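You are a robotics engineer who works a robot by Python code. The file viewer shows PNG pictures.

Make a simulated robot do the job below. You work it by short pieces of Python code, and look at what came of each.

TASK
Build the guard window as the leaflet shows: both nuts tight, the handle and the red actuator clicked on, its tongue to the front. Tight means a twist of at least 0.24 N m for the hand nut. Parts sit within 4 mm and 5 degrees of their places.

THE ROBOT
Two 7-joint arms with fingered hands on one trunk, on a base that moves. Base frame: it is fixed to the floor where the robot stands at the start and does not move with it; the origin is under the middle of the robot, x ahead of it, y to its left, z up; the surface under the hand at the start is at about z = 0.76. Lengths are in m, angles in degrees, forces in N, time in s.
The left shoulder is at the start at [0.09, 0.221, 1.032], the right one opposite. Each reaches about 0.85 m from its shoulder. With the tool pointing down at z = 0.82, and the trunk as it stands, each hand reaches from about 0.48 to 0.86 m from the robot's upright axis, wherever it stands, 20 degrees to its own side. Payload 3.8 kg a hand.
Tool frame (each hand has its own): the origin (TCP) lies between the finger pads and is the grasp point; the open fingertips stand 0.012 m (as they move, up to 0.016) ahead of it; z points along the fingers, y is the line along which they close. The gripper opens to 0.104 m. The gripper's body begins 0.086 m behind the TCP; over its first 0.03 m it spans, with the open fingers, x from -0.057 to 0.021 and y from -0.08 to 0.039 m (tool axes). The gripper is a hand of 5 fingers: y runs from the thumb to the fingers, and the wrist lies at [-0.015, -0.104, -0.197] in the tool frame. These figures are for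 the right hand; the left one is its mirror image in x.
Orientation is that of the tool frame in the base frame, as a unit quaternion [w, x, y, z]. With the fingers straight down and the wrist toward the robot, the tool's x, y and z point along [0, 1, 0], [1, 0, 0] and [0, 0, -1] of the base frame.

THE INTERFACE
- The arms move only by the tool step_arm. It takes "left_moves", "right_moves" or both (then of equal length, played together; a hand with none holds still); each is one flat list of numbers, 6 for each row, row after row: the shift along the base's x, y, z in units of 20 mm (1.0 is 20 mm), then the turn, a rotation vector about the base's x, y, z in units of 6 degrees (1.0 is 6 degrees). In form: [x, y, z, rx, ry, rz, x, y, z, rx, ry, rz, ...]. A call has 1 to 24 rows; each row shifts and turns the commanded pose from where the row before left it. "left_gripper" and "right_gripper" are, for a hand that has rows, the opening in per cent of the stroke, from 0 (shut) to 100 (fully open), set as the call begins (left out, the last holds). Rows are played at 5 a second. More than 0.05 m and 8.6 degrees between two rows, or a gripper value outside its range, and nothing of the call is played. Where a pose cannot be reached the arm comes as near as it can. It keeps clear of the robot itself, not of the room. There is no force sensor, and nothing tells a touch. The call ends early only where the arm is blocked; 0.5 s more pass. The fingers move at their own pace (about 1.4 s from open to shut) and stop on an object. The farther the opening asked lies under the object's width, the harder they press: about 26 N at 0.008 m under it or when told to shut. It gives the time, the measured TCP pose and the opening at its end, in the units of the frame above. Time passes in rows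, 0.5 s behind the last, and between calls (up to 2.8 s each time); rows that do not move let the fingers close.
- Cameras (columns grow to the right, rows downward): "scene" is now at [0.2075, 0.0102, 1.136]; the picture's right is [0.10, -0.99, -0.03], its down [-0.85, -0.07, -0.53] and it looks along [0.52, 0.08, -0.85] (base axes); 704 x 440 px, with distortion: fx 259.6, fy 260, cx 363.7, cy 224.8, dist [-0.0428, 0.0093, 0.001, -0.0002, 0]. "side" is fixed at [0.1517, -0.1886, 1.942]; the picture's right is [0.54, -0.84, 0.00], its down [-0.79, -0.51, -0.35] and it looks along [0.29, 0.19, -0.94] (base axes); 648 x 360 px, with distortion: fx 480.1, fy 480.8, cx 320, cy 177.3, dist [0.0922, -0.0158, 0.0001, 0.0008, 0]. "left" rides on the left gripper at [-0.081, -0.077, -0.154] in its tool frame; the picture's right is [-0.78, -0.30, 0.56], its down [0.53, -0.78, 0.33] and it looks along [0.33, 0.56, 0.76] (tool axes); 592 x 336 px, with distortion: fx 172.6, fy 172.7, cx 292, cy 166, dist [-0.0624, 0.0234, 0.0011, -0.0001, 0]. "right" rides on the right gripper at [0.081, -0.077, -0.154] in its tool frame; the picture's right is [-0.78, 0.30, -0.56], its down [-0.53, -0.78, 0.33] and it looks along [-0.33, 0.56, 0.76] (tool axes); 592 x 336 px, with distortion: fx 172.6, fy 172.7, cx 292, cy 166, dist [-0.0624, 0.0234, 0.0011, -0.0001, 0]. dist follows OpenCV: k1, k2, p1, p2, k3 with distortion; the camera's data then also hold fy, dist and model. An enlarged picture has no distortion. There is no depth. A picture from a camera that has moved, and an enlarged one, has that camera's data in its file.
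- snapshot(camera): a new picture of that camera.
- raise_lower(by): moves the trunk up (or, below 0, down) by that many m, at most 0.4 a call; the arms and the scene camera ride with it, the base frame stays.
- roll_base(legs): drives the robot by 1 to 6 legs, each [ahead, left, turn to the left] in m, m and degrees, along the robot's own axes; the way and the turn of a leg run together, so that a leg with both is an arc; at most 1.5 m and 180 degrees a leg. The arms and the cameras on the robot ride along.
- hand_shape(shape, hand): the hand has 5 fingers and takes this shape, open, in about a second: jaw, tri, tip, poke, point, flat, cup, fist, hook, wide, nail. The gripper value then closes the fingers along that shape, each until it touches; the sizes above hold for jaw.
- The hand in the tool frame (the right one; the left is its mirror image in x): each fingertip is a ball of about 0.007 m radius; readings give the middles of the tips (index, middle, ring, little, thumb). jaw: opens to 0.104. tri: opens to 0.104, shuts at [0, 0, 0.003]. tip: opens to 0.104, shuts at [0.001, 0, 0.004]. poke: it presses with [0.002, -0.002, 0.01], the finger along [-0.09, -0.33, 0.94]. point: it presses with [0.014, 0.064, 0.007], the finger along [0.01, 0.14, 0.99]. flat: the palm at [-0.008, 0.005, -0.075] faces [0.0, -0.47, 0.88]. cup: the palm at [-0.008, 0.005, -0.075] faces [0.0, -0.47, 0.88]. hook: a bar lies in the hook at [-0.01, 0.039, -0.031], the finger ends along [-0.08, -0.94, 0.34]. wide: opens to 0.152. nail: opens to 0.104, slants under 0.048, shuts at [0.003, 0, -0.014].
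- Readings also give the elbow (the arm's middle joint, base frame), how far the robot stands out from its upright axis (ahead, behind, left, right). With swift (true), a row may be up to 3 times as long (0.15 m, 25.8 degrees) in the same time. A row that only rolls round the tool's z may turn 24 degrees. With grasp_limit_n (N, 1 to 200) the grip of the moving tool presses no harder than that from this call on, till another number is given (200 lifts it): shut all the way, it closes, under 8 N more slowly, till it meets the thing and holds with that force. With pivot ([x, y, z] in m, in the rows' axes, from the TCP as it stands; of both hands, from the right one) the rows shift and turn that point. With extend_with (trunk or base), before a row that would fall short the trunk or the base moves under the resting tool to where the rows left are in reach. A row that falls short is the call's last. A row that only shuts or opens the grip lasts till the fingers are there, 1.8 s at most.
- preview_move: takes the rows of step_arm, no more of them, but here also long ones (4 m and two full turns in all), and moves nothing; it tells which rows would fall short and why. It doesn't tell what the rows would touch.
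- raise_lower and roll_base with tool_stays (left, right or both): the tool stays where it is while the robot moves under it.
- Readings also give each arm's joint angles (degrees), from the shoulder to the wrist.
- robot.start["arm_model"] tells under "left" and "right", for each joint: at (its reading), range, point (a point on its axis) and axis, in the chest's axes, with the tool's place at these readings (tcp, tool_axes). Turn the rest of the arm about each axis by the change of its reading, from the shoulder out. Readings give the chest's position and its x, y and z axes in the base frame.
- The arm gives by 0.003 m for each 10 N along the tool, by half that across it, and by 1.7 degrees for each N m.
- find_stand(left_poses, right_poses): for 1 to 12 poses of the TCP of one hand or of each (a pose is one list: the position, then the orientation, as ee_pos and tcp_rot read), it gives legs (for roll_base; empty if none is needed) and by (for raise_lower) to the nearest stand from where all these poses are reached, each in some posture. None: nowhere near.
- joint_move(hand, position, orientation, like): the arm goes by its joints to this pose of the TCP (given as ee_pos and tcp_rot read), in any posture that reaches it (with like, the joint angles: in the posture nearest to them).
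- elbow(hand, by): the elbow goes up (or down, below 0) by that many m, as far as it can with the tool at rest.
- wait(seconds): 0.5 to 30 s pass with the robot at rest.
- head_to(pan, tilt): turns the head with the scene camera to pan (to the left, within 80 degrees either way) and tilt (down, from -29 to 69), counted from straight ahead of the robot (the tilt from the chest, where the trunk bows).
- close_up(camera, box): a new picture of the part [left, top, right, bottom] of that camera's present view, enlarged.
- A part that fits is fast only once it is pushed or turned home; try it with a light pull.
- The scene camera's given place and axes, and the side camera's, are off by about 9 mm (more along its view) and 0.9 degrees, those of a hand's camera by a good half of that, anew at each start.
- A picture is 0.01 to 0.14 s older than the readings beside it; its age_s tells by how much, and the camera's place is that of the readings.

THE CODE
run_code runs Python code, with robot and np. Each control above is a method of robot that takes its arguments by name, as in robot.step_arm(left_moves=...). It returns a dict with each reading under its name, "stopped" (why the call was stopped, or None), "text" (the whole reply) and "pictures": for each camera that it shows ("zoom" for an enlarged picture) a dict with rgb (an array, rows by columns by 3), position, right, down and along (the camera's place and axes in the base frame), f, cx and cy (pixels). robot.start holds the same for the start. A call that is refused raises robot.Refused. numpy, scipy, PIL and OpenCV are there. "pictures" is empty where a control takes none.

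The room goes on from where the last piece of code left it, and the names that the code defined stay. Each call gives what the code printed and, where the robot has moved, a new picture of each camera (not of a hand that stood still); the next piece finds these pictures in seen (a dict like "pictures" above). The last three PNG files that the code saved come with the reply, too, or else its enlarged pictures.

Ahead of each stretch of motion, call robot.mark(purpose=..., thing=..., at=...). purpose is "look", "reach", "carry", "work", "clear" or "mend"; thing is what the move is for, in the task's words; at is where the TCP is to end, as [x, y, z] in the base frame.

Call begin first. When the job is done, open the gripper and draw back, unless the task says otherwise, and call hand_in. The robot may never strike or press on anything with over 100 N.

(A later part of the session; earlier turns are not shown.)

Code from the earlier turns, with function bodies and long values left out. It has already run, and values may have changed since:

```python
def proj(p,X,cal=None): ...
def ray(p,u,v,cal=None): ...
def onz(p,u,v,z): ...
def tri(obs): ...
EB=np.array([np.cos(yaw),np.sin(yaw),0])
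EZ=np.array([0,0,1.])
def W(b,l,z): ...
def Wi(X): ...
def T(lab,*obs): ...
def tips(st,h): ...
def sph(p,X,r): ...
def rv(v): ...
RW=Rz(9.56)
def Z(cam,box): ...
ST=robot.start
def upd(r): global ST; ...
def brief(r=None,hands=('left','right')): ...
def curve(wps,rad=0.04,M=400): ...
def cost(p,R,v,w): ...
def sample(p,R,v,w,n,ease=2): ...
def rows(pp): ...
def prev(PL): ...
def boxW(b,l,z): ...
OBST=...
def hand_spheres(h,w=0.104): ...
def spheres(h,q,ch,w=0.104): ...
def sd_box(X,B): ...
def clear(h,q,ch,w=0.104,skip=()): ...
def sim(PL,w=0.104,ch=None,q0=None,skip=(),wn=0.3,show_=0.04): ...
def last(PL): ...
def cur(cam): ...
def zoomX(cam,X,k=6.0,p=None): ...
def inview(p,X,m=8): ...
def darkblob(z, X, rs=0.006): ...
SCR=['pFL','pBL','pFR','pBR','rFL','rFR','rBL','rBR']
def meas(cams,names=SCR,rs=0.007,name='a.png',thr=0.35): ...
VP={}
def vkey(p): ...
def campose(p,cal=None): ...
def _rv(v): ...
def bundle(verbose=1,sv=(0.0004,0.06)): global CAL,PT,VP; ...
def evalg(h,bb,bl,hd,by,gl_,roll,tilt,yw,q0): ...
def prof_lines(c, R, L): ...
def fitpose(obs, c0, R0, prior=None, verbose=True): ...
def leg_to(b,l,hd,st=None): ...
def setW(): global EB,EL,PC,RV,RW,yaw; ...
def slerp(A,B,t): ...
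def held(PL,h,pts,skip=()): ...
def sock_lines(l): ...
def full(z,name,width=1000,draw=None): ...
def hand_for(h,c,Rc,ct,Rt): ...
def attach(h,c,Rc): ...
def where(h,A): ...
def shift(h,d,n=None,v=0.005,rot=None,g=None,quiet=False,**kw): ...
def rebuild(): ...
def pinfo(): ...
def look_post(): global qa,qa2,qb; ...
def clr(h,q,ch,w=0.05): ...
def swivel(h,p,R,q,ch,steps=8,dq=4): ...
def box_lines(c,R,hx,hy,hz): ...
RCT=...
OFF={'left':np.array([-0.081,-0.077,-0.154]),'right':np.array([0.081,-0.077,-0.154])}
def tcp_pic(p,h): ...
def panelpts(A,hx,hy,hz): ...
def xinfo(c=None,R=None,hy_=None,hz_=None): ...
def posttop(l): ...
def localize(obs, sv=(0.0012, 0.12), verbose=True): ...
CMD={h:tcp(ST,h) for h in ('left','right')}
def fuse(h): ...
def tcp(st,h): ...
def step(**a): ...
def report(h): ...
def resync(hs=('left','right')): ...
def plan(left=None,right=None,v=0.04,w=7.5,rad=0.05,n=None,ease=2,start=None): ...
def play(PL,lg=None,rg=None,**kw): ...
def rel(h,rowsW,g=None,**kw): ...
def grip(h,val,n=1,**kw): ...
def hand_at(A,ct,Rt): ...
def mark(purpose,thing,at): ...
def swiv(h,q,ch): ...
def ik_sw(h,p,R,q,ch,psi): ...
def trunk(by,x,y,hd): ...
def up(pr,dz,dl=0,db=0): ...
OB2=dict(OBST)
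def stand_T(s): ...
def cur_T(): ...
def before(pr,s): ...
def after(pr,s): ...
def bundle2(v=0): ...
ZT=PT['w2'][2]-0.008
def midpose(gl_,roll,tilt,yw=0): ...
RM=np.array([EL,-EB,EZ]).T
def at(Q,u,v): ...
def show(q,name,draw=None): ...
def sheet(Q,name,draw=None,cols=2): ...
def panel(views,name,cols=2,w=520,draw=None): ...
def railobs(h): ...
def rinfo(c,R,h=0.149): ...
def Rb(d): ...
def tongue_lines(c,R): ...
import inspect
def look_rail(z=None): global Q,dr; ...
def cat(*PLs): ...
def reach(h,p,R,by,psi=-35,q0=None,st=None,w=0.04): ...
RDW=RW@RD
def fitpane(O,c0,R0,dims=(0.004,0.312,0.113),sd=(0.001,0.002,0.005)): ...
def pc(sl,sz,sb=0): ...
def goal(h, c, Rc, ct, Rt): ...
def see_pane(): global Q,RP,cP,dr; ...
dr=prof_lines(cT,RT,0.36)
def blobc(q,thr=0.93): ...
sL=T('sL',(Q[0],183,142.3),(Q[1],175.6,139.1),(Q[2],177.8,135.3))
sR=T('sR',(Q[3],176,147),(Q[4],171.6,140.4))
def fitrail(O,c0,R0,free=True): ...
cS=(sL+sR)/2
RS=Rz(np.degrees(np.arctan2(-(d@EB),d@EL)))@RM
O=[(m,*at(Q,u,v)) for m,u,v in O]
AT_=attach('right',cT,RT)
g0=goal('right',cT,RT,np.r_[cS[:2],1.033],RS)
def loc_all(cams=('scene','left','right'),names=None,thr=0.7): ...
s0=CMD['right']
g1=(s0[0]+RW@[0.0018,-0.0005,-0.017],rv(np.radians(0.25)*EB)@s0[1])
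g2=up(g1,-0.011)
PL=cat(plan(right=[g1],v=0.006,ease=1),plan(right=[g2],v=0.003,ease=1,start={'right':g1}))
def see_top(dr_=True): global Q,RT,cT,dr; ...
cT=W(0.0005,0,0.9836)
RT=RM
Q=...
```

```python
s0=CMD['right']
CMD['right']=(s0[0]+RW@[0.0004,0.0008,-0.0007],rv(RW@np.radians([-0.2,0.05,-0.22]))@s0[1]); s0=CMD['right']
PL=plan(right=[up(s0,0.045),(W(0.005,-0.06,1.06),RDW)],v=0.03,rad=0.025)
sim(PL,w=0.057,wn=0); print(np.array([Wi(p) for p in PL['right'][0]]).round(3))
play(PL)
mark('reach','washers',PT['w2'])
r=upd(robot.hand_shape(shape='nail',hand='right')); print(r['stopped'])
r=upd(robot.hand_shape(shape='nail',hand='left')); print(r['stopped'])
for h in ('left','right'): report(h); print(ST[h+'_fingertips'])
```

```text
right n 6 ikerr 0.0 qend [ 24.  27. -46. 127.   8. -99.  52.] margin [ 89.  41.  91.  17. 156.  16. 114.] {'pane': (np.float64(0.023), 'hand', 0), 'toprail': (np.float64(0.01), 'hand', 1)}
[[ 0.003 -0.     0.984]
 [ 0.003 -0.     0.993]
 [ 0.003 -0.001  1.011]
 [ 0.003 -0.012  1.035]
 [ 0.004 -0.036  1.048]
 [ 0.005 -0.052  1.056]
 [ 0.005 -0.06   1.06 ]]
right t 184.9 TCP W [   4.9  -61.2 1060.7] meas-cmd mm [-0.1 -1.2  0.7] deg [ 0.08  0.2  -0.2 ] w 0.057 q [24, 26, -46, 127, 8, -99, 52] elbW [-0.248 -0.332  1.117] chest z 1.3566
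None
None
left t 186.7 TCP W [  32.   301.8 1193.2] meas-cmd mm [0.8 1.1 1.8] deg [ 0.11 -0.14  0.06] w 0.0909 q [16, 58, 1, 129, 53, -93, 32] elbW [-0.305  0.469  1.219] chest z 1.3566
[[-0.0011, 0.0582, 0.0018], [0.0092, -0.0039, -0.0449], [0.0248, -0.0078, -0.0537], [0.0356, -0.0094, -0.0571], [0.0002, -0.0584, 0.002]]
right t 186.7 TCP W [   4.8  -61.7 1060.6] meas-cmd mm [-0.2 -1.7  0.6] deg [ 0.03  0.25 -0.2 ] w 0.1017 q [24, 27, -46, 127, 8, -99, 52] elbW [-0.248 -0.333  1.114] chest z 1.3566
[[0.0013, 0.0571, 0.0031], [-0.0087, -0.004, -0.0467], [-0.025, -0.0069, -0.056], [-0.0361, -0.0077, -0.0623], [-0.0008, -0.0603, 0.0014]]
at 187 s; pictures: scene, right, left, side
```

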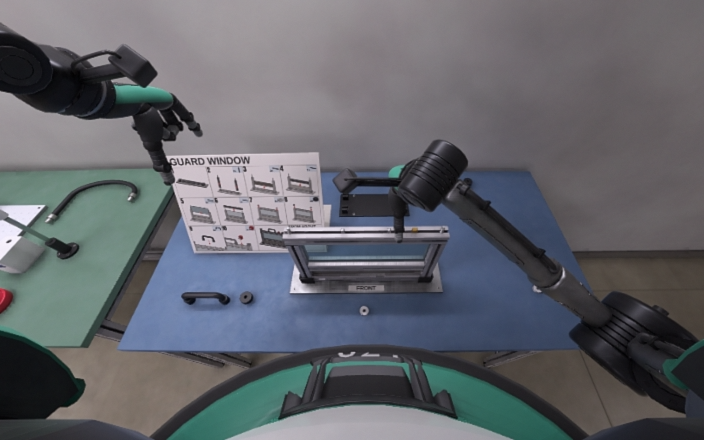

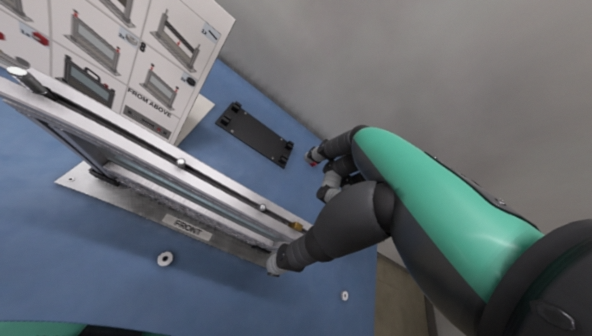

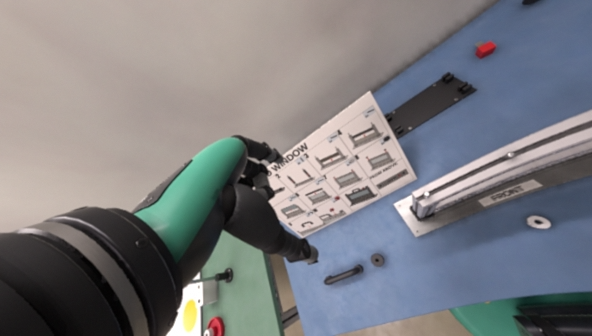

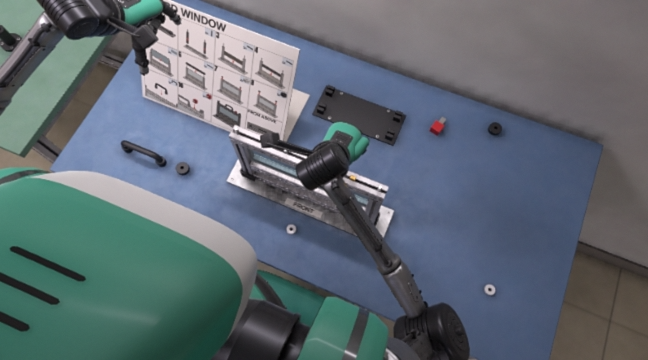

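```python
loc_all()
pinL=W(0.0005,0.05,1.009); pinR=W(0.0005,-0.05,1.009); tab=W(0.0005,-0.105,1.005)
Q=panel([('scene',pinL,0.035),('side',pinL,0.035),('right',pinL,0.035),('left',pinL,0.035),('scene',pinR,0.035),('side',pinR,0.035),('right',pinR,0.035),('left',pinR,0.035),('scene',tab,0.035),('side',tab,0.035),('right',tab,0.035),('scene',sR,0.035)],'a.png',cols=4,w=300)
resync()
hL=np.r_[PT['w1'][:2],ZT+0.028]; hR=np.r_[PT['w2'][:2],ZT+0.028]
wl=[(W(0.0,0.30,1.02),RDW),(W(-0.075,0.26,0.90),RDW),(W(-0.108,0.09,0.845),RDW),(hL+[0,0,0.025],RDW),(hL,RDW)]
wr=[(W(0.005,-0.23,1.06),RDW),(W(-0.025,-0.43,0.92),RDW),(hR+[0,0,0.03],RDW),(hR,RDW)]
PL=plan(left=wl,right=wr,v=0.04,rad=0.04,ease=3)
sim(PL,w=0.05,wn=0,show_=0.05)
r=prev(PL)
```

```text
0 scene pFL 1.25 [0.3 0.2] | 1 scene pFR 1.23 [0.5 0. ] | 2 scene rFL 0.91 [0.4 0.2] | 3 scene rBL 0.81 [0.3 0.3] | 4 left pFL 1.12 [-2.3 -4.3] | 5 left pBL 1.08 [-1.6 -3.9] | 6 left rFL 0.92 [-2.1 -4. ] | 7 left rFR 0.97 [-2.4 -4.5] | 8 left rBL 0.83 [-1.8 -3.7] | 9 left rBR 0.83 [-2.3 -4.3] | 10 right pFL 1.28 [-4.4 -3.3] | 11 right rFL 1.02 [-2.5 -2.4] | 12 right rFR 0.89 [-2.3 -2.1] | 13 right rBL 0.85 [-2.6 -2.3] | 14 right rBR 0.74 [-2.3 -2.2] | 
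scene shift W mm [-0.1  0.  -0.1] rot W [ 0.01 -0.02 -0.  ] res [ 0.2  0.1 -0.1  0.2 -0.1 -0.1 -0.  -0.2]
left shift W mm [-0.7 -0.1 -0.8] rot W [ 0.04  0.12 -0.02] res [ 0.1 -0.1  2.6  6.5  3.4  6.7 -0.   0.2  2.9  6.1  0.1  0.1]
right shift W mm [-0.4 -0.9  0.3] rot W [-0.06  0.01 -0.05] res [-0.   0.1 -0.  -0.  -0.1 -0.3  0.3  0.1  0.1  0.2]
left n 19 ikerr 0.0 qend [-19.   3. -37.  97. -37. -52.  49.] margin [ 34.  26. 110.  12. 111.  22. 123.] {'table': (np.float64(0.014), 'hand', 19), 'base': (np.float64(0.031), 'hand', 19), 'dark': (np.float64(0.046), 'hand', 18), 'postL': (np.float64(0.026), 'hand', 12), 'studL': (np.float64(0.037), 'hand', 12), 'mid': (np.float64(0.035), 'hand', 19), 'pane': (np.float64(0.042), 'hand', 12), 'toprail': (np.float64(0.044), 'hand', 11)}
right n 19 ikerr 0.0 qend [-11.  65. -30.  78.  64. -10.   5.] margin [ 25.  50. 101.  10. 100.  16. 120.] {'table': (np.float64(0.014), 'hand', 19), 'studR': (np.float64(0.037), 'hand', 4)}
19 rows; every row is in reach
left fingertips at the last pose, as now bent (base frame): [[0.431, 0.053, 0.786], [0.367, 0.052, 0.835], [0.361, 0.068, 0.843], [0.358, 0.079, 0.849], [0.314, 0.034, 0.787]]
right fingertips at the last pose, as now bent (base frame): [[0.569, -0.421, 0.785], [0.51, -0.441, 0.835], [0.51, -0.457, 0.844], [0.511, -0.468, 0.85], [0.454, -0.441, 0.786]]
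at 196 s; pictures: scene, side, a.png
```

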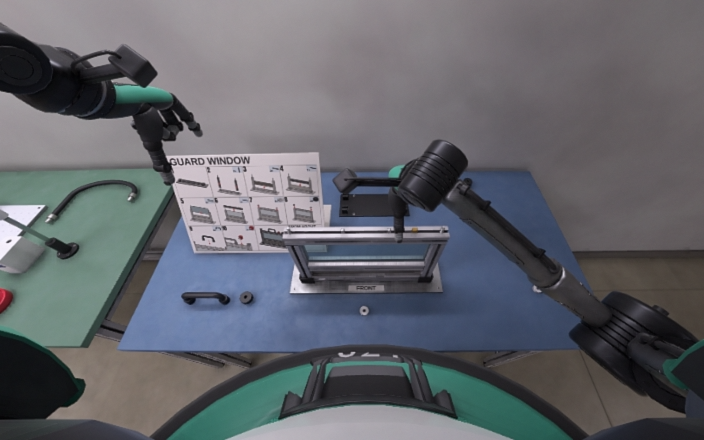

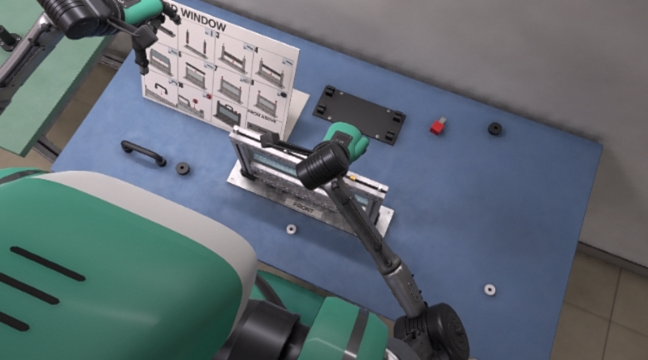

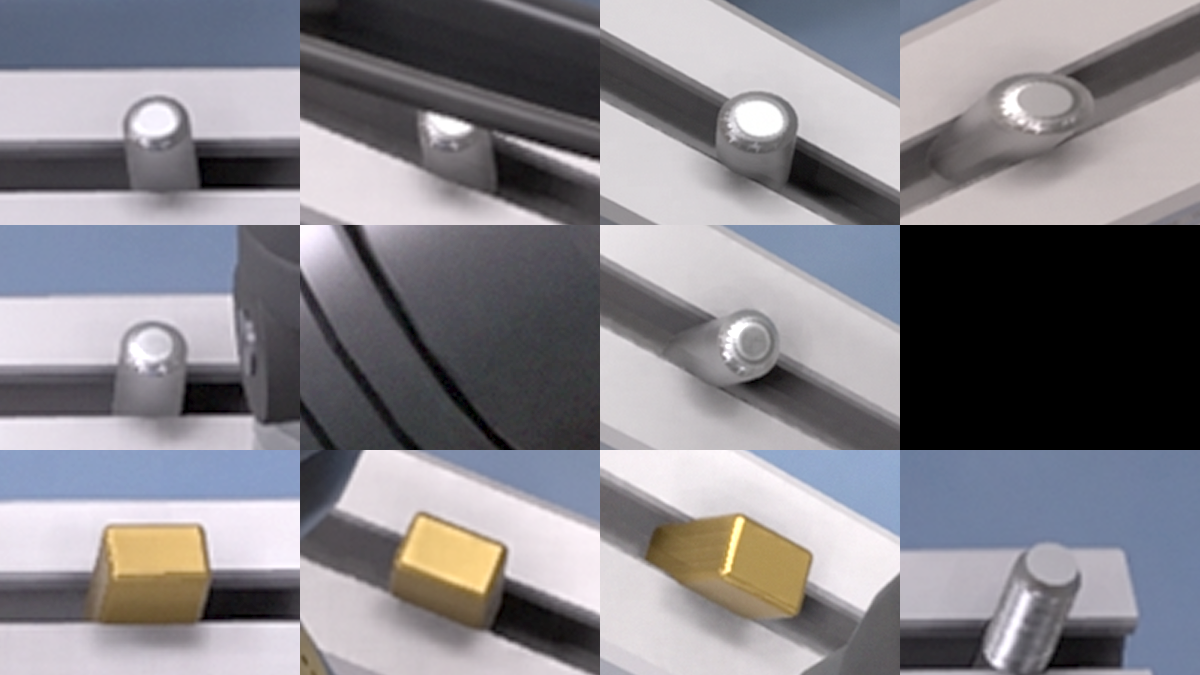

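```python
pinL=T('pinL',at(Q,156,116),at(Q,757,115))
pinR=T('pinR',at(Q,152,343),at(Q,751,342))
tab=T('tab',at(Q,156,551),at(Q,450,554),at(Q,766,563))
for c in [(at(Q,106,527),at(Q,421,515),at(Q,739,516)),(at(Q,205,526),at(Q,507,545),at(Q,811,553)),(at(Q,208,574),at(Q,486,595),at(Q,797,613)),(at(Q,106,576),at(Q,396,561),at(Q,721,573))]: T('c',*c)
mark('reach','washers',hR)
play(PL,lg=34,rg=34)
for h in ('left','right'): print(ST[h+'_fingertips'])
```

```text
pinL [0.4664 0.1035 1.0073] W [   1.2025   49.5241 1007.2592] [0.06, 0.06]
pinR [0.482  0.0048 1.0086] W [   0.1353  -50.3509 1008.5673] [0.15, 0.15]
tab [ 0.4911 -0.0491  1.0082] W [   0.1718 -105.0382 1008.2103] [0.24, 0.18, 0.11]
c [ 0.4936 -0.0435  1.008 ] W [   3.5951  -99.887  1007.955 ] [0.09, 0.07, 0.11]
c [ 0.4957 -0.0543  1.008 ] W [   3.8399 -110.8858 1008.0101] [0.51, 0.4, 0.13]
c [ 0.4888 -0.0553  1.0084] W [  -3.1643 -110.7473 1008.4169] [0.26, 0.3, 0.09]
c [ 0.4868 -0.0441  1.0083] W [  -3.2565  -99.3425 1008.2914] [0.42, 0.21, 0.26]
left t 200.9 TCP W [-101.5    6.3  786. ] meas-cmd mm [-2.5  0.4 -1.6] deg [0.05 0.18 0.03] w 0.0346 q [-12, 12, -47, 97, -33, -58, 59] elbW [-0.42   0.258  1.069] chest z 1.3561
right t 200.9 TCP W [ -40.8 -486.5  787.8] meas-cmd mm [2.  1.2 0.1] deg [0.18 0.01 0.15] w 0.0351 q [-12, 63, -26, 78, 65, -12, 1] elbW [-0.382 -0.476  1.213] chest z 1.3561
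[[-0.0016, 0.0253, -0.0139], [0.009, -0.0039, -0.0469], [0.0246, -0.0076, -0.0551], [0.0362, -0.0075, -0.0624], [-0.001, -0.0243, -0.0151]]
[[0.0019, 0.0255, -0.014], [-0.0087, -0.004, -0.0467], [-0.0246, -0.0065, -0.0551], [-0.0367, -0.0079, -0.0619], [0.0018, -0.0264, -0.0148]]
at 201 s; pictures: scene, right, left, side
```

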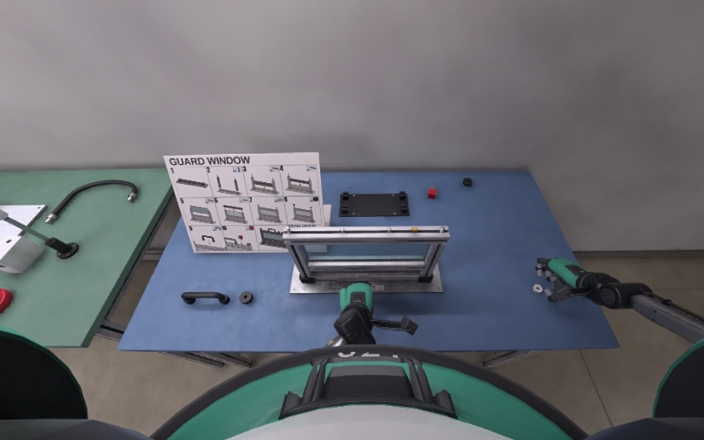

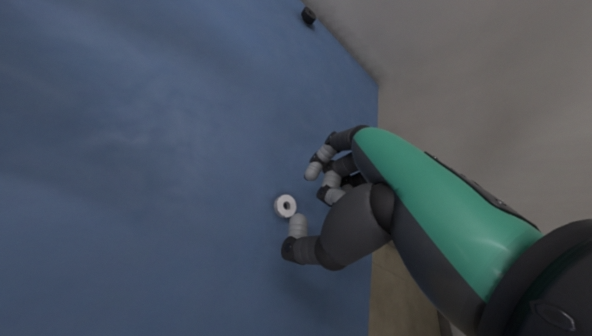

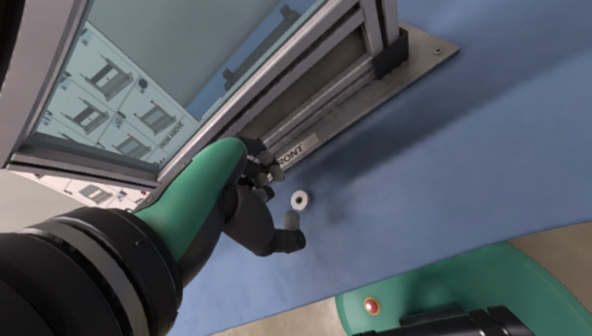

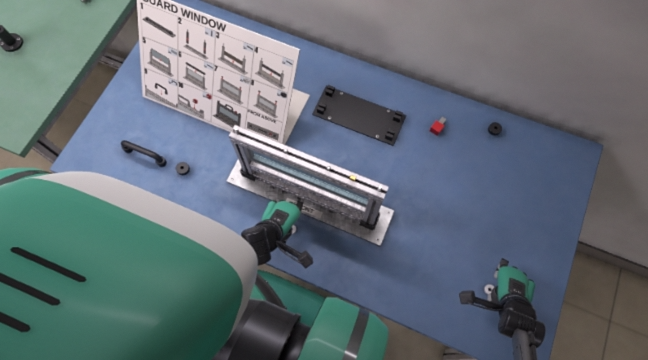

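```python
def tipsW(h): return np.array([Wi(t) for t in tips(ST,h)])*1000
for h in ('left','right'): print(h,tipsW(h)[[0,4]].round(1))
pl=tcp(ST,'left')[0]; pr=tcp(ST,'right')[0]
dr=[sph(t,0.007) for h in ('left','right') for t in tips(ST,h)[[0,4]]] if False else None
Q=panel([('left',pl+[0,0,0.005],0.13),('right',pr+[0,0,0.005],0.13),('scene',pr+[0,0,0.005],0.13),('right',pl+[0,0,0.02],0.25)],'a.png')
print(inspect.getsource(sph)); print({k:Wi(PT[k]).round(4) for k in SCR})
```

```text
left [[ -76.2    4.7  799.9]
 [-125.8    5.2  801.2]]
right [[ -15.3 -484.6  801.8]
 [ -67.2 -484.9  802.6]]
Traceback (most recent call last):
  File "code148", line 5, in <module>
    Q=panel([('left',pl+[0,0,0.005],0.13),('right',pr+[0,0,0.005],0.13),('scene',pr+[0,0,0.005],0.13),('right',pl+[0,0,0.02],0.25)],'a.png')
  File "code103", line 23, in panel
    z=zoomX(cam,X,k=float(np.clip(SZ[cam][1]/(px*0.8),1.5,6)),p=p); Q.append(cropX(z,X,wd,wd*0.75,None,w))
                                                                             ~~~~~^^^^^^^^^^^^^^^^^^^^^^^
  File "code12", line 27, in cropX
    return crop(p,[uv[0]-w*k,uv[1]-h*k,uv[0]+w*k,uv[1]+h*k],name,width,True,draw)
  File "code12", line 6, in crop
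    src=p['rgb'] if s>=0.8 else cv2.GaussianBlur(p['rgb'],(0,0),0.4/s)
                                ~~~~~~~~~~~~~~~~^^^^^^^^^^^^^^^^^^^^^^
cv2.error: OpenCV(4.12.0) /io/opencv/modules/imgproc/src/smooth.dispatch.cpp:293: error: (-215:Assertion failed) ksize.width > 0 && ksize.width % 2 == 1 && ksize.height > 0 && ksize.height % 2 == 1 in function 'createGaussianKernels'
at 201 s; pictures: 1452_zoom.png, 1454_zoom.png, 1455_zoom.png
```

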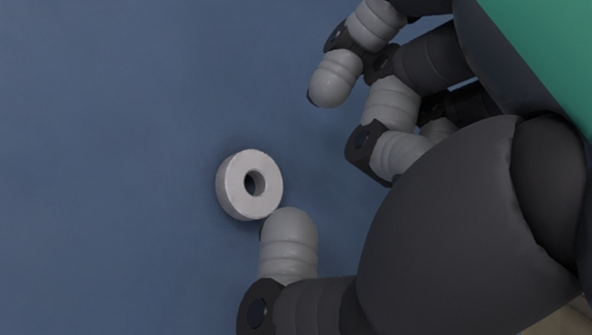

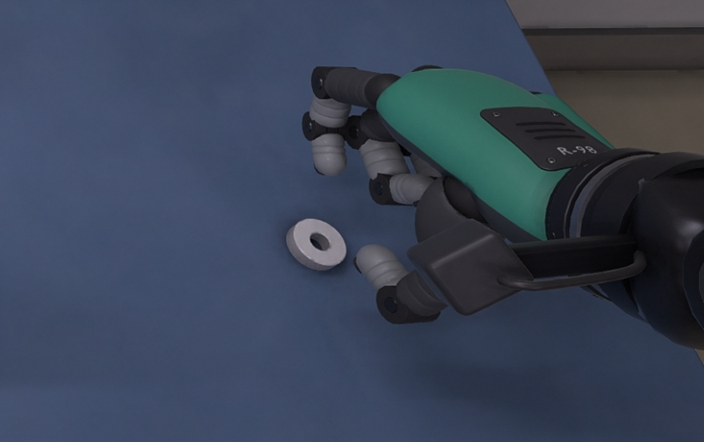

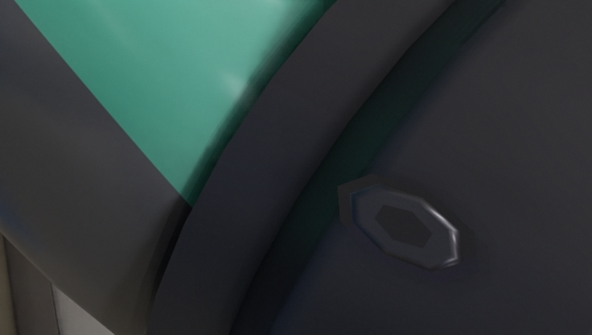

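```python
Q=panel([('left',pl+[0,0,0.005],0.13),('right',pr+[0,0,0.005],0.13),('scene',pr+[0,0,0.005],0.13),('side',pr+[0,0,0.005],0.13)],'a.png')
print({k:Wi(PT[k]).round(4) for k in SCR})
```

```text
{'pFL': array([-0.038 ,  0.203 ,  0.7696]), 'pBL': array([0.038 , 0.203 , 0.7696]), 'pFR': array([-0.038 , -0.203 ,  0.7696]), 'pBR': array([ 0.038 , -0.203 ,  0.7696]), 'rFL': array([0.2281, 0.04  , 0.7674]), 'rFR': array([ 0.228 , -0.1   ,  0.7674]), 'rBL': array([0.3122, 0.04  , 0.7674]), 'rBR': array([ 0.3121, -0.1001,  0.7674])}
at 201 s; pictures: a.png
```

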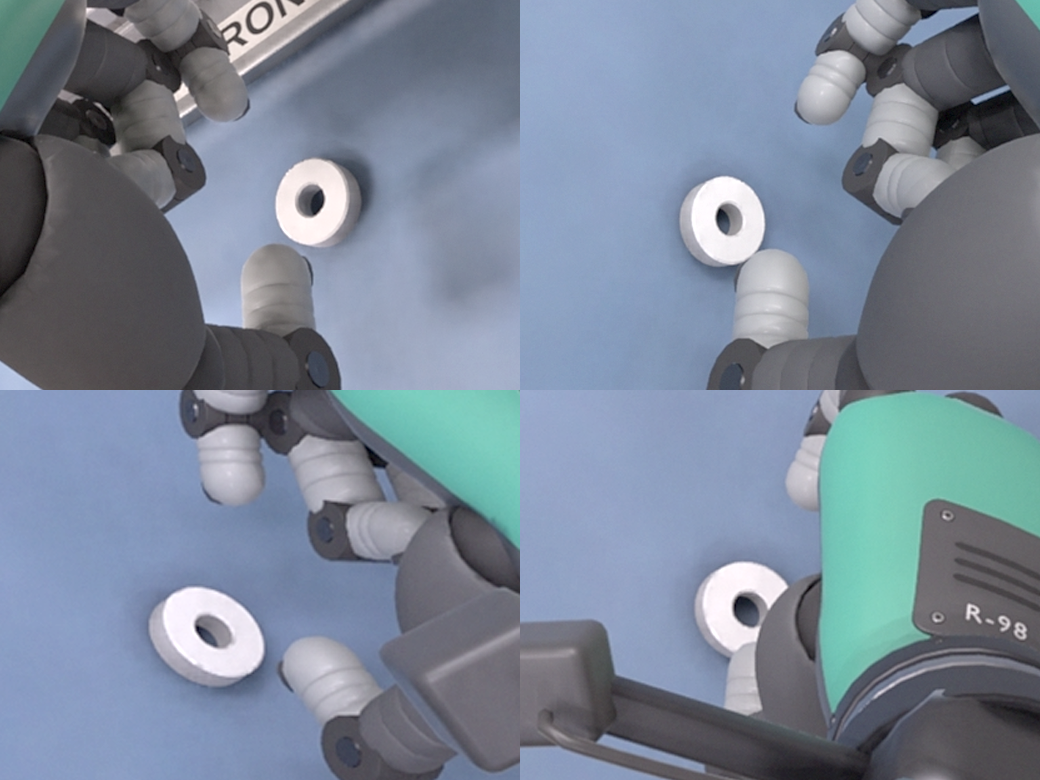

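```python
pR_,RR_=tcp(ST,'right')
for lab,a,b in [('idxDIP',(829,36),(193,413)),('thIP',(733,377),(348,749)),('idxtip',(821,100),(234,477)),('thtip',(773,285),(319,670)),('thnail',(737,283),(282,676)),('idxnail',(797,110),(211,495))]:
    X,e=tri([at(Q,*a),at(Q,*b)]); print(lab,(RR_.T@(X-pR_)*1000).round(1),e)
for h,uv,k in (('left',(311,201),'w1'),('right',(729,219),'w2')):
    X=onz(*at(Q,*uv),0.7677); print(h,(Wi(X)*1000).round(1),'known',(Wi(PT[k])*1000).round(1))
obs=meas(['left'],name='b.png')
```

```text
idxDIP [  7.8  40.7 -18.3] [0.02, 0.02]
thIP [  4.6 -45.5 -16.6] [0.23, 0.23]
idxtip [  2.2  24.6 -14.7] [0.2, 0.2]
thtip [ -4.1 -22.2  -6.9] [0.45, 0.45]
thnail [  3.3 -23.7  -3.8] [0.65, 0.65]
idxnail [ 3.3 23.7 -6. ] [0.0, 0.0]
left [-99.5   4.8 767.7] known [-99.    5.9 767.6]
right [ -42.4 -487.7  767.7] known [ -42.8 -487.8  767.7]
0 left pFR 1.15 [-7.  9.] |
at 201 s; pictures: b.png
```

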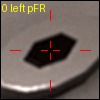

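```python
localize([('w1',*at(Q,311,201),1.5),obs[0]])
localize([('w2',*at(Q,729,219),1.5)])
for h in ('left','right'): report(h); print(h,tipsW(h)[[0,4]].round(1), (Wi(ST[h+'_ee_pos'])*1000).round(1))
```

```text
left shift W mm [-0.7 -0.1  1.9] rot W [ 0.   -0.01 -0.07] res [-0.8  0.1  0.1 -0. ]
right shift W mm [-0.3 -0.  -0.1] rot W [-0.    0.01 -0.  ] res [-0.   0.1]
left t 200.9 TCP W [-100.9    5.   787.6] meas-cmd mm [-1.9 -0.9 -0.1] deg [ 0.08  0.07 -0.06] w 0.0346 q [-12, 12, -47, 97, -33, -58, 59] elbW [-0.42   0.258  1.069] chest z 1.3561
left [[ -75.6    3.3  801.5]
 [-125.2    4.   802.7]] [-102.7    7.4  786.4]
right t 200.9 TCP W [ -42.  -487.   787.6] meas-cmd mm [ 0.8  0.8 -0. ] deg [ 0.24 -0.13  0.18] w 0.0351 q [-12, 63, -26, 78, 65, -12, 1] elbW [-0.382 -0.476  1.213] chest z 1.3561
right [[ -16.5 -485.1  801.7]
 [ -68.4 -485.3  802.4]] [ -40.  -486.1  787.8]
at 201 s; pictures: none, as the robot has not moved
```

```python
def rel2(L,R,lg=None,rg=None,**kw):
    a={}
    for h,rowsW,g in (('left',L,lg),('right',R,rg)):
        A=np.array([list(r)+[0]*(6-len(r)) for r in rowsW],float); B=np.c_[A[:,:3]@RW.T/20,A[:,3:]@RW.T/6]
        a[h+'_moves']=[float(x) for x in B.ravel()]
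        if g is not None: a[h+'_gripper']=g
    r=step(**a,**kw); report('left'); report('right'); return r
CMD['left']=(W(-0.1013,0.0057,0.7872),CMD['left'][1]); CMD['right']=(W(-0.0415,-0.4868,0.7877),CMD['right'][1])
rel2([[0.7,0.7,-6],[0.7,0.8,-9],[0,0,-8],[0,0,-6],[0,0,-3.5],[0,0,-1.5]],[[-0.3,-1.3,-6],[-0.2,-1.3,-9],[0,0,-8],[0,0,-6],[0,0,-3.5],[0,0,-2.0]],lg=29,rg=29)
for h in ('left','right'): print(h,tipsW(h)[[0,4]].round(1),ST[h+'_fingertips'][0],ST[h+'_fingertips'][4])
Q=panel([('left',PT['w1'],0.09),('right',PT['w2'],0.09),('scene',PT['w2'],0.09),('side',PT['w2'],0.09)],'a.png')
```

```text
left t 202.6 TCP W [-99.6   7.4 754. ] meas-cmd mm [0.3 0.2 0.8] deg [-0.04  0.22 -0.08] w 0.0296 q [-8, 12, -50, 89, -33, -54, 66] elbW [-0.4    0.262  1.065] chest z 1.3582
right t 202.6 TCP W [ -42.4 -488.2  752. ] meas-cmd mm [-0.4  1.2 -1.2] deg [0.18 0.1  0.09] w 0.0303 q [-3, 60, -38, 68, 83, -7, -16] elbW [-0.363 -0.465  1.195] chest z 1.3582
left [[ -77.7    5.1  767.7]
 [-122.2    5.7  768.7]] [-0.0023, 0.0219, -0.0138] [-0.0017, -0.0226, -0.0146]
right [[ -19.8 -486.1  766.1]
 [ -66.  -486.   767.1]] [0.0021, 0.0226, -0.0142] [0.0022, -0.0236, -0.0151]
at 203 s; pictures: scene, right, left, side, a.png
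```

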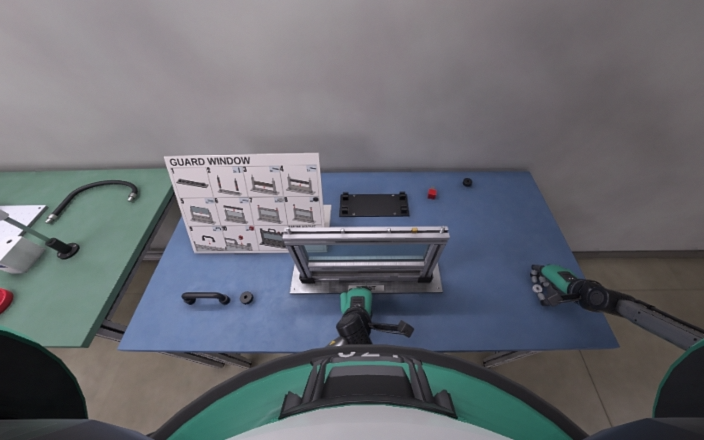

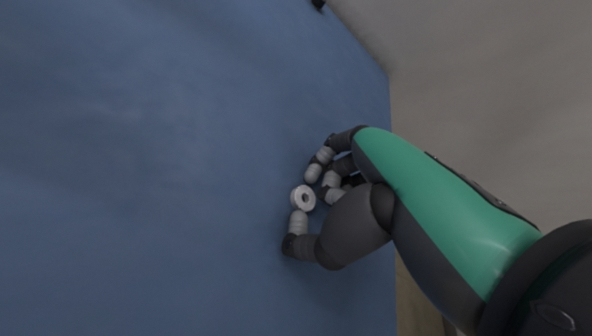

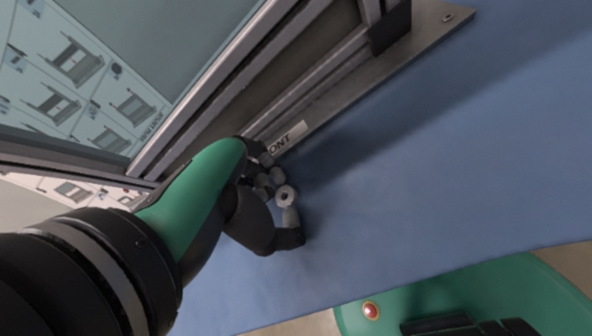

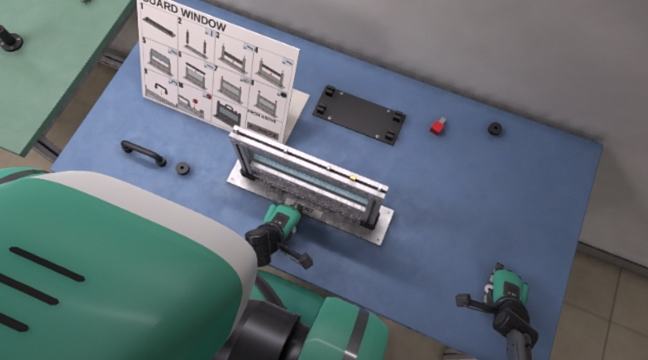

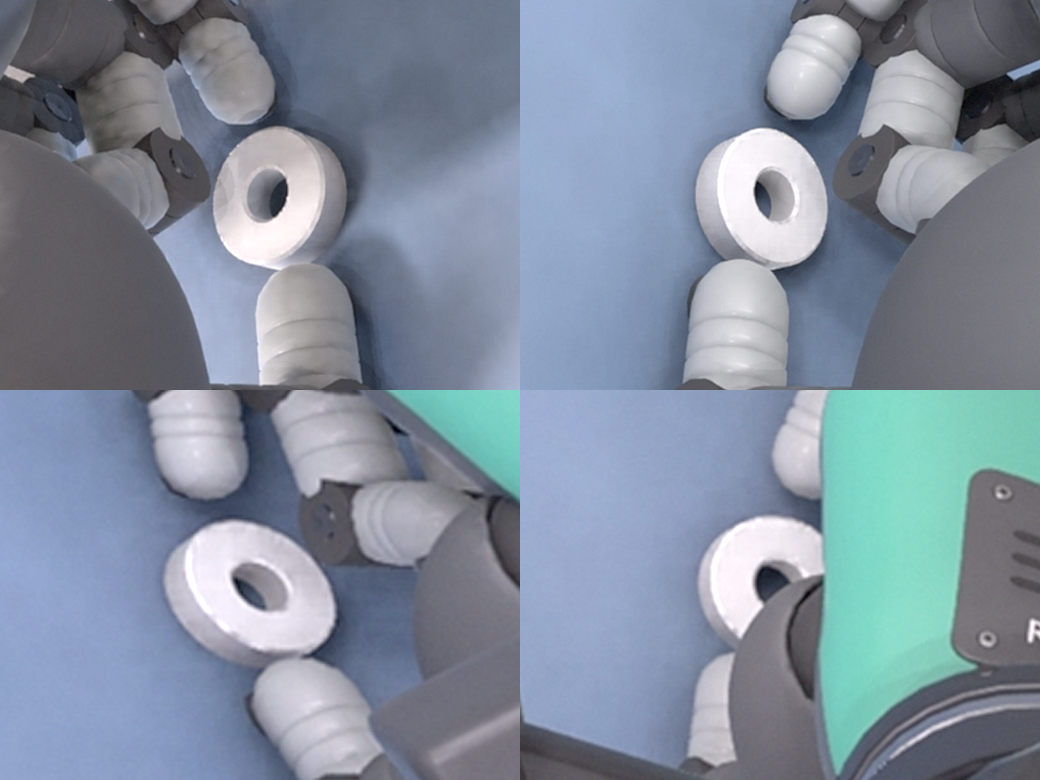

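```python
rel2([[0,0,-2.5]],[[0,-0.8,-1.8]])
rel2([[0,0,0]],[[0,0,0]],lg=0,rg=0,grasp_limit_n=6)
for h in ('left','right'): print(h,tipsW(h)[[0,4]].round(1),ST[h+'_fingertips'][0],ST[h+'_fingertips'][4])
Q=panel([('left',PT['w1'],0.07),('right',PT['w2'],0.07),('scene',PT['w2'],0.07),('side',PT['w2'],0.07)],'a.png')
```

```text
left t 203.1 TCP W [-99.1   6.7 752.3] meas-cmd mm [ 0.8 -0.5  1.6] deg [-0.13  0.02  0.08] w 0.0303 q [-8, 12, -50, 89, -33, -54, 66] elbW [-0.399  0.259  1.068] chest z 1.3585
right t 203.1 TCP W [ -42.4 -488.8  752.1] meas-cmd mm [-0.4  1.4  0.7] deg [ 0.04 -0.16  0.06] w 0.0309 q [-3, 60, -38, 68, 85, -7, -18] elbW [-0.365 -0.467  1.193] chest z 1.3585
left t 203.9 TCP W [-98.7   8.2 753.2] meas-cmd mm [1.2 1.  2.5] deg [-0.06 -0.02  0.03] w 0.0221 q [-8, 12, -50, 89, -33, -54, 66] elbW [-0.399  0.259  1.068] chest z 1.3584
right t 203.9 TCP W [ -41.4 -489.   753.2] meas-cmd mm [0.6 1.2 1.8] deg [ 0.05 -0.28  0.03] w 0.0217 q [-3, 60, -38, 68, 85, -7, -18] elbW [-0.365 -0.467  1.193] chest z 1.3584
left [[ -81.2    5.2  767.7]
 [-118.1    5.9  768.1]] [-0.003, 0.0175, -0.0145] [-0.0023, -0.0194, -0.0149]
right [[ -24.  -486.1  766.7]
 [ -60.3 -486.8  768. ]] [0.0029, 0.0174, -0.0134] [0.0022, -0.0188, -0.0149]
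at 204 s; pictures: scene, right, left, side, a.png
```

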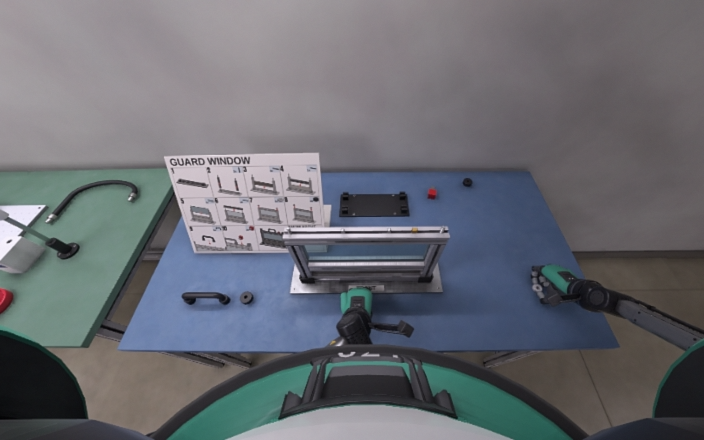

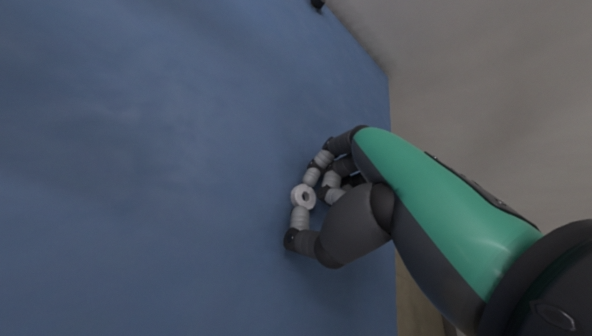

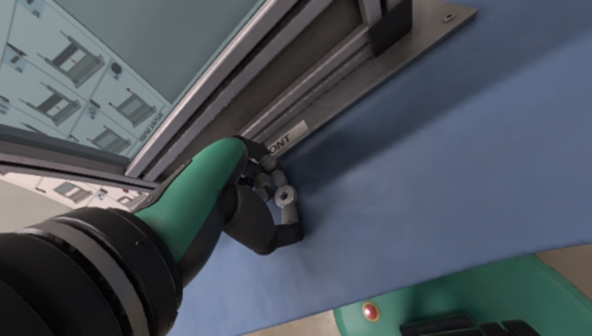

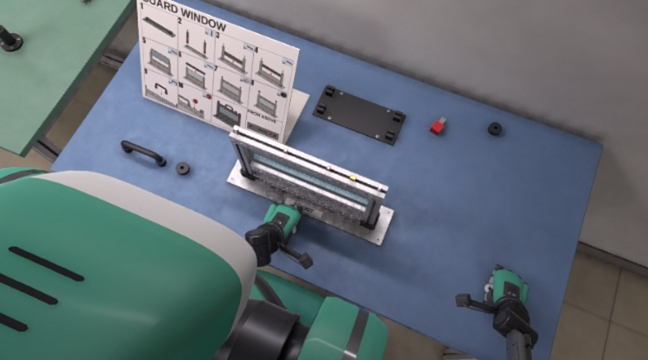

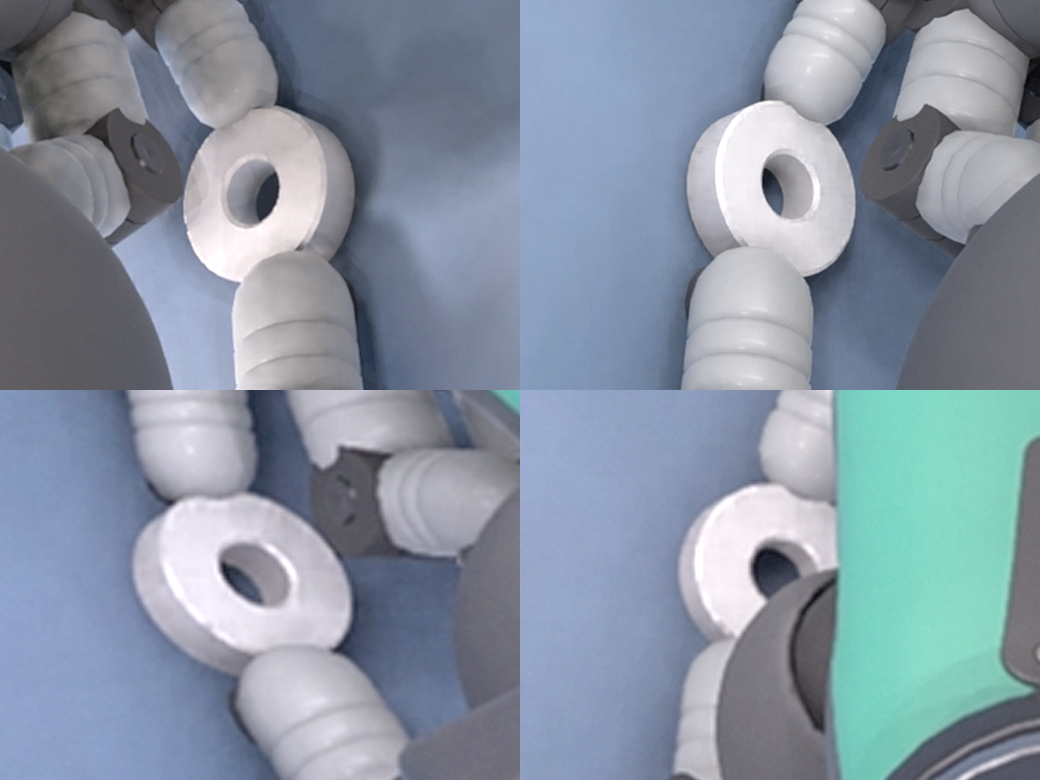

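```python
mark('carry','washers',W(0,-0.165,0.995))
rel2([[0,0,4],[0,0,8],[0,0,8],[0,0,8]],[[0,0,4],[0,0,8],[0,0,8],[0,0,8]])
for h in ('left','right'): print(h,tipsW(h)[[0,4]].round(1),ST[h+'_fingertips'][0],ST[h+'_fingertips'][4])
def mid(h): return tips(ST,h)[[0,4]].mean(0)
Q=panel([('left',mid('left'),0.06),('right',mid('right'),0.06),('scene',mid('right'),0.06),('side',mid('right'),0.06)],'a.png')
```

```text
left t 205.4 TCP W [-99.1   8.5 777.8] meas-cmd mm [ 0.8  1.3 -0.9] deg [ 0.    0.16 -0.01] w 0.0184 q [-9, 14, -50, 95, -31, -58, 63] elbW [-0.405  0.266  1.07 ] chest z 1.3569
right t 205.4 TCP W [ -42.  -490.2  778.6] meas-cmd mm [ 0.  -0.  -0.8] deg [0.06 0.05 0.09] w 0.0184 q [-9, 64, -32, 75, 70, -9, -2] elbW [-0.377 -0.478  1.21 ] chest z 1.3569
left [[ -82.8    5.4  790.6]
 [-117.2    5.1  793.4]] [-0.0031, 0.0162, -0.0129] [-0.0034, -0.0182, -0.0156]
right [[ -26.1 -487.3  792.4]
 [ -59.8 -487.8  793.2]] [0.0029, 0.0159, -0.0138] [0.0025, -0.0178, -0.0145]
at 205 s; pictures: scene, right, left, side, a.png
```

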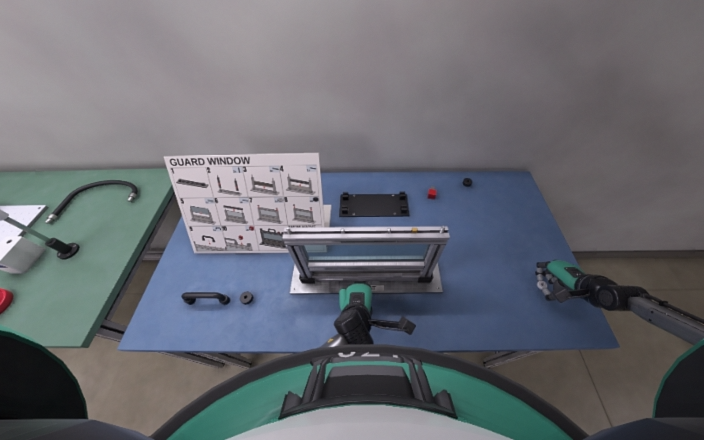

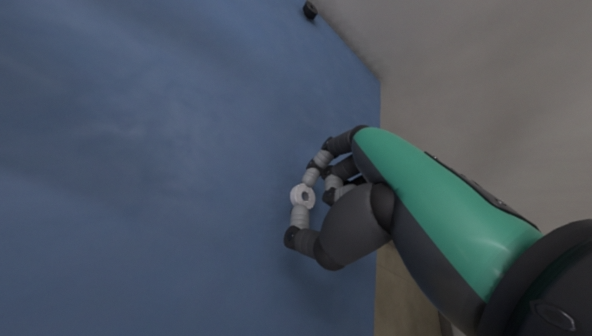

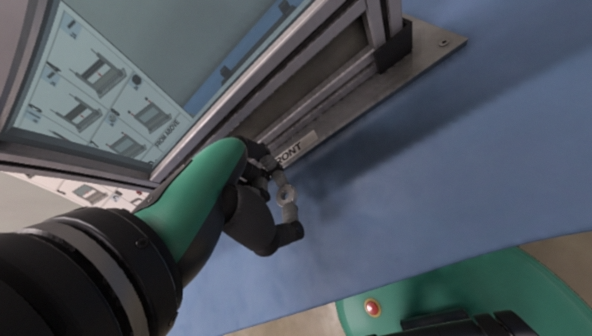

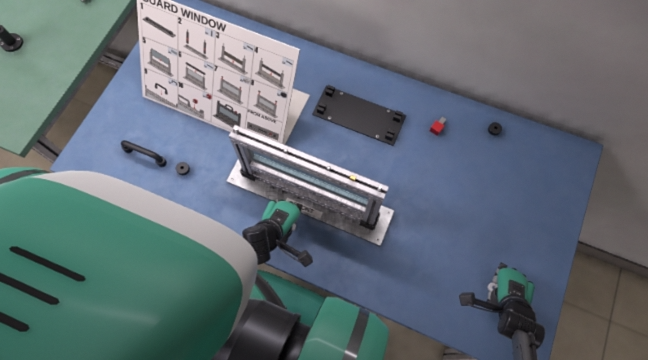

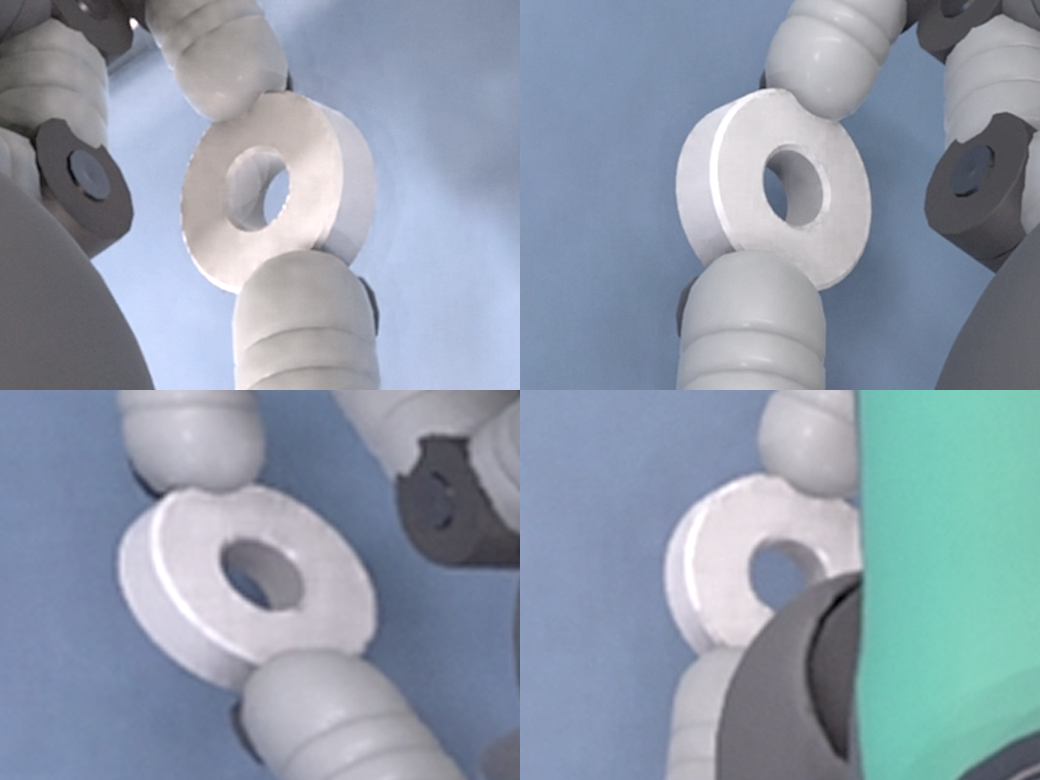

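```python
def hole_tool(h,q,u,v,zt=-0.014):
    # point on tool-plane z=zt seen at (u,v) by that hand's own camera
    t,Rc=campose(q); _,d=ray(q,u,v); dT=RCT[h]@(Rc.T@d); o=OFF[h]
    return o+dT*(zt-o[2])/dT[2]
wl_=hole_tool('left',*at(Q,258,188)); wr_=hole_tool('right',*at(Q,796,186)); print(wl_,wr_)
zt=1.016+0.008+0.008
gl=(np.r_[sL[:2],zt]-RDW@wl_,RDW); gr=(np.r_[sR[:2],zt]-RDW@wr_,RDW)
wl=[(W(-0.095,0.02,0.90),RDW),(W(-0.075,0.04,1.035),RDW),up(gl,0.012,dl=-0.03,db=-0.012),gl]
wr=[(W(-0.035,-0.44,0.90),RDW),(W(-0.005,-0.27,1.035),RDW),up(gr,0.012,dl=-0.03),gr]
PL=plan(left=wl,right=wr,v=0.032,rad=0.04,ease=3)
sim(PL,w=0.03,wn=0,show_=0.03)
r=robot.preview_move(left_moves=[float(x) for x in rows(PL['left']).ravel()],right_moves=[float(x) for x in rows(PL['right']).ravel()]); print(r['text'][:300])
for h in PL: print(np.array([Wi(p) for p in PL[h][0]]).round(3)[-8:])
```

```text
[-0.0002 -0.0002 -0.014 ] [-0.0072  0.0028 -0.014 ]
left n 18 ikerr 0.0 qend [ -3.  24. -17. 131.   6. -86.  28.] margin [ 56.  36.  97.   8. 132.  19. 109.] {'table': (np.float64(0.005), 'hand', 0), 'studL': (np.float64(0.002), 'hand', 15), 'toprail': (np.float64(0.007), 'hand', 18)}
right n 18 ikerr 0.0 qend [ 10.  45. -34. 132.  15. -82.  51.] margin [ 25.  68. 113.  10.  94.  33. 121.] {'table': (np.float64(0.006), 'hand', 0), 'studR': (np.float64(0.008), 'hand', 18), 'toprail': (np.float64(0.006), 'hand', 18)}
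every row is in reach
left fingertips at the last pose, as now bent (base frame): [[0.462, 0.218, 1.032], [0.442, 0.227, 1.077], [0.436, 0.242, 1.084], [0.433, 0.254, 1.089], [0.429, 0.212, 1.034]]
right fingertips at the last pose, as now bent (base frame): [[0.511, -0.095, 1.032], [0.495, -0.11, 1
[[-0.073  0.043  1.026]
 [-0.059  0.064  1.034]
 [-0.045  0.086  1.033]
 [-0.03   0.108  1.031]
 [-0.016  0.131  1.029]
 [-0.007  0.148  1.025]
 [-0.002  0.16   1.02 ]
 [ 0.     0.165  1.018]]
[[-0.013 -0.314  1.   ]
 [-0.009 -0.29   1.019]
 [-0.005 -0.263  1.032]
 [-0.004 -0.232  1.033]
 [-0.004 -0.202  1.03 ]
 [-0.003 -0.179  1.026]
 [-0.003 -0.165  1.021]
 [-0.003 -0.157  1.018]]
at 205 s; pictures: scene, side
```

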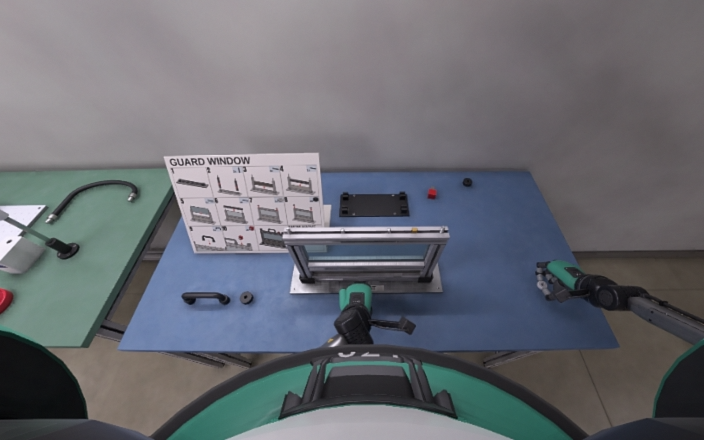

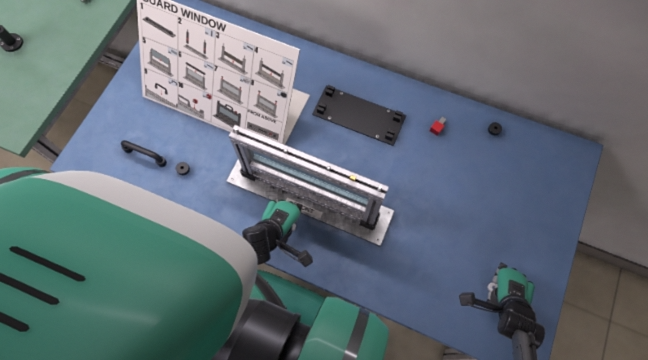

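```python
def campose_tool(q):
    h=q['cam']; campose(q); x=VP.get(q['_k'],np.zeros(6))
    R=q['_R']@_rv(x[3:])@RCT[h].T; return np.array(q['position'])+q['_R']@x[:3]-R@OFF[h],R
def hole_tool(q,u,v,zt=-0.014):
    p,R=campose_tool(q); t,d=ray(q,u,v); o=R.T@(t-p); dT=R.T@d
    return o+dT*(zt-o[2])/dT[2]
print(hole_tool(*at(Q,258,188)),hole_tool(*at(Q,796,186)))
X,e=tri([at(Q,796,186),at(Q,262,574)]); p,R=campose_tool(Q[1]); print(R.T@(X-p),e)
```

```text
[-0.002  -0.0003 -0.014 ] [ 0.0012  0.002  -0.014 ]
[ 0.0026  0.0008 -0.0154] [0.48, 0.48]
at 205 s; pictures: none, as the robot has not moved
```

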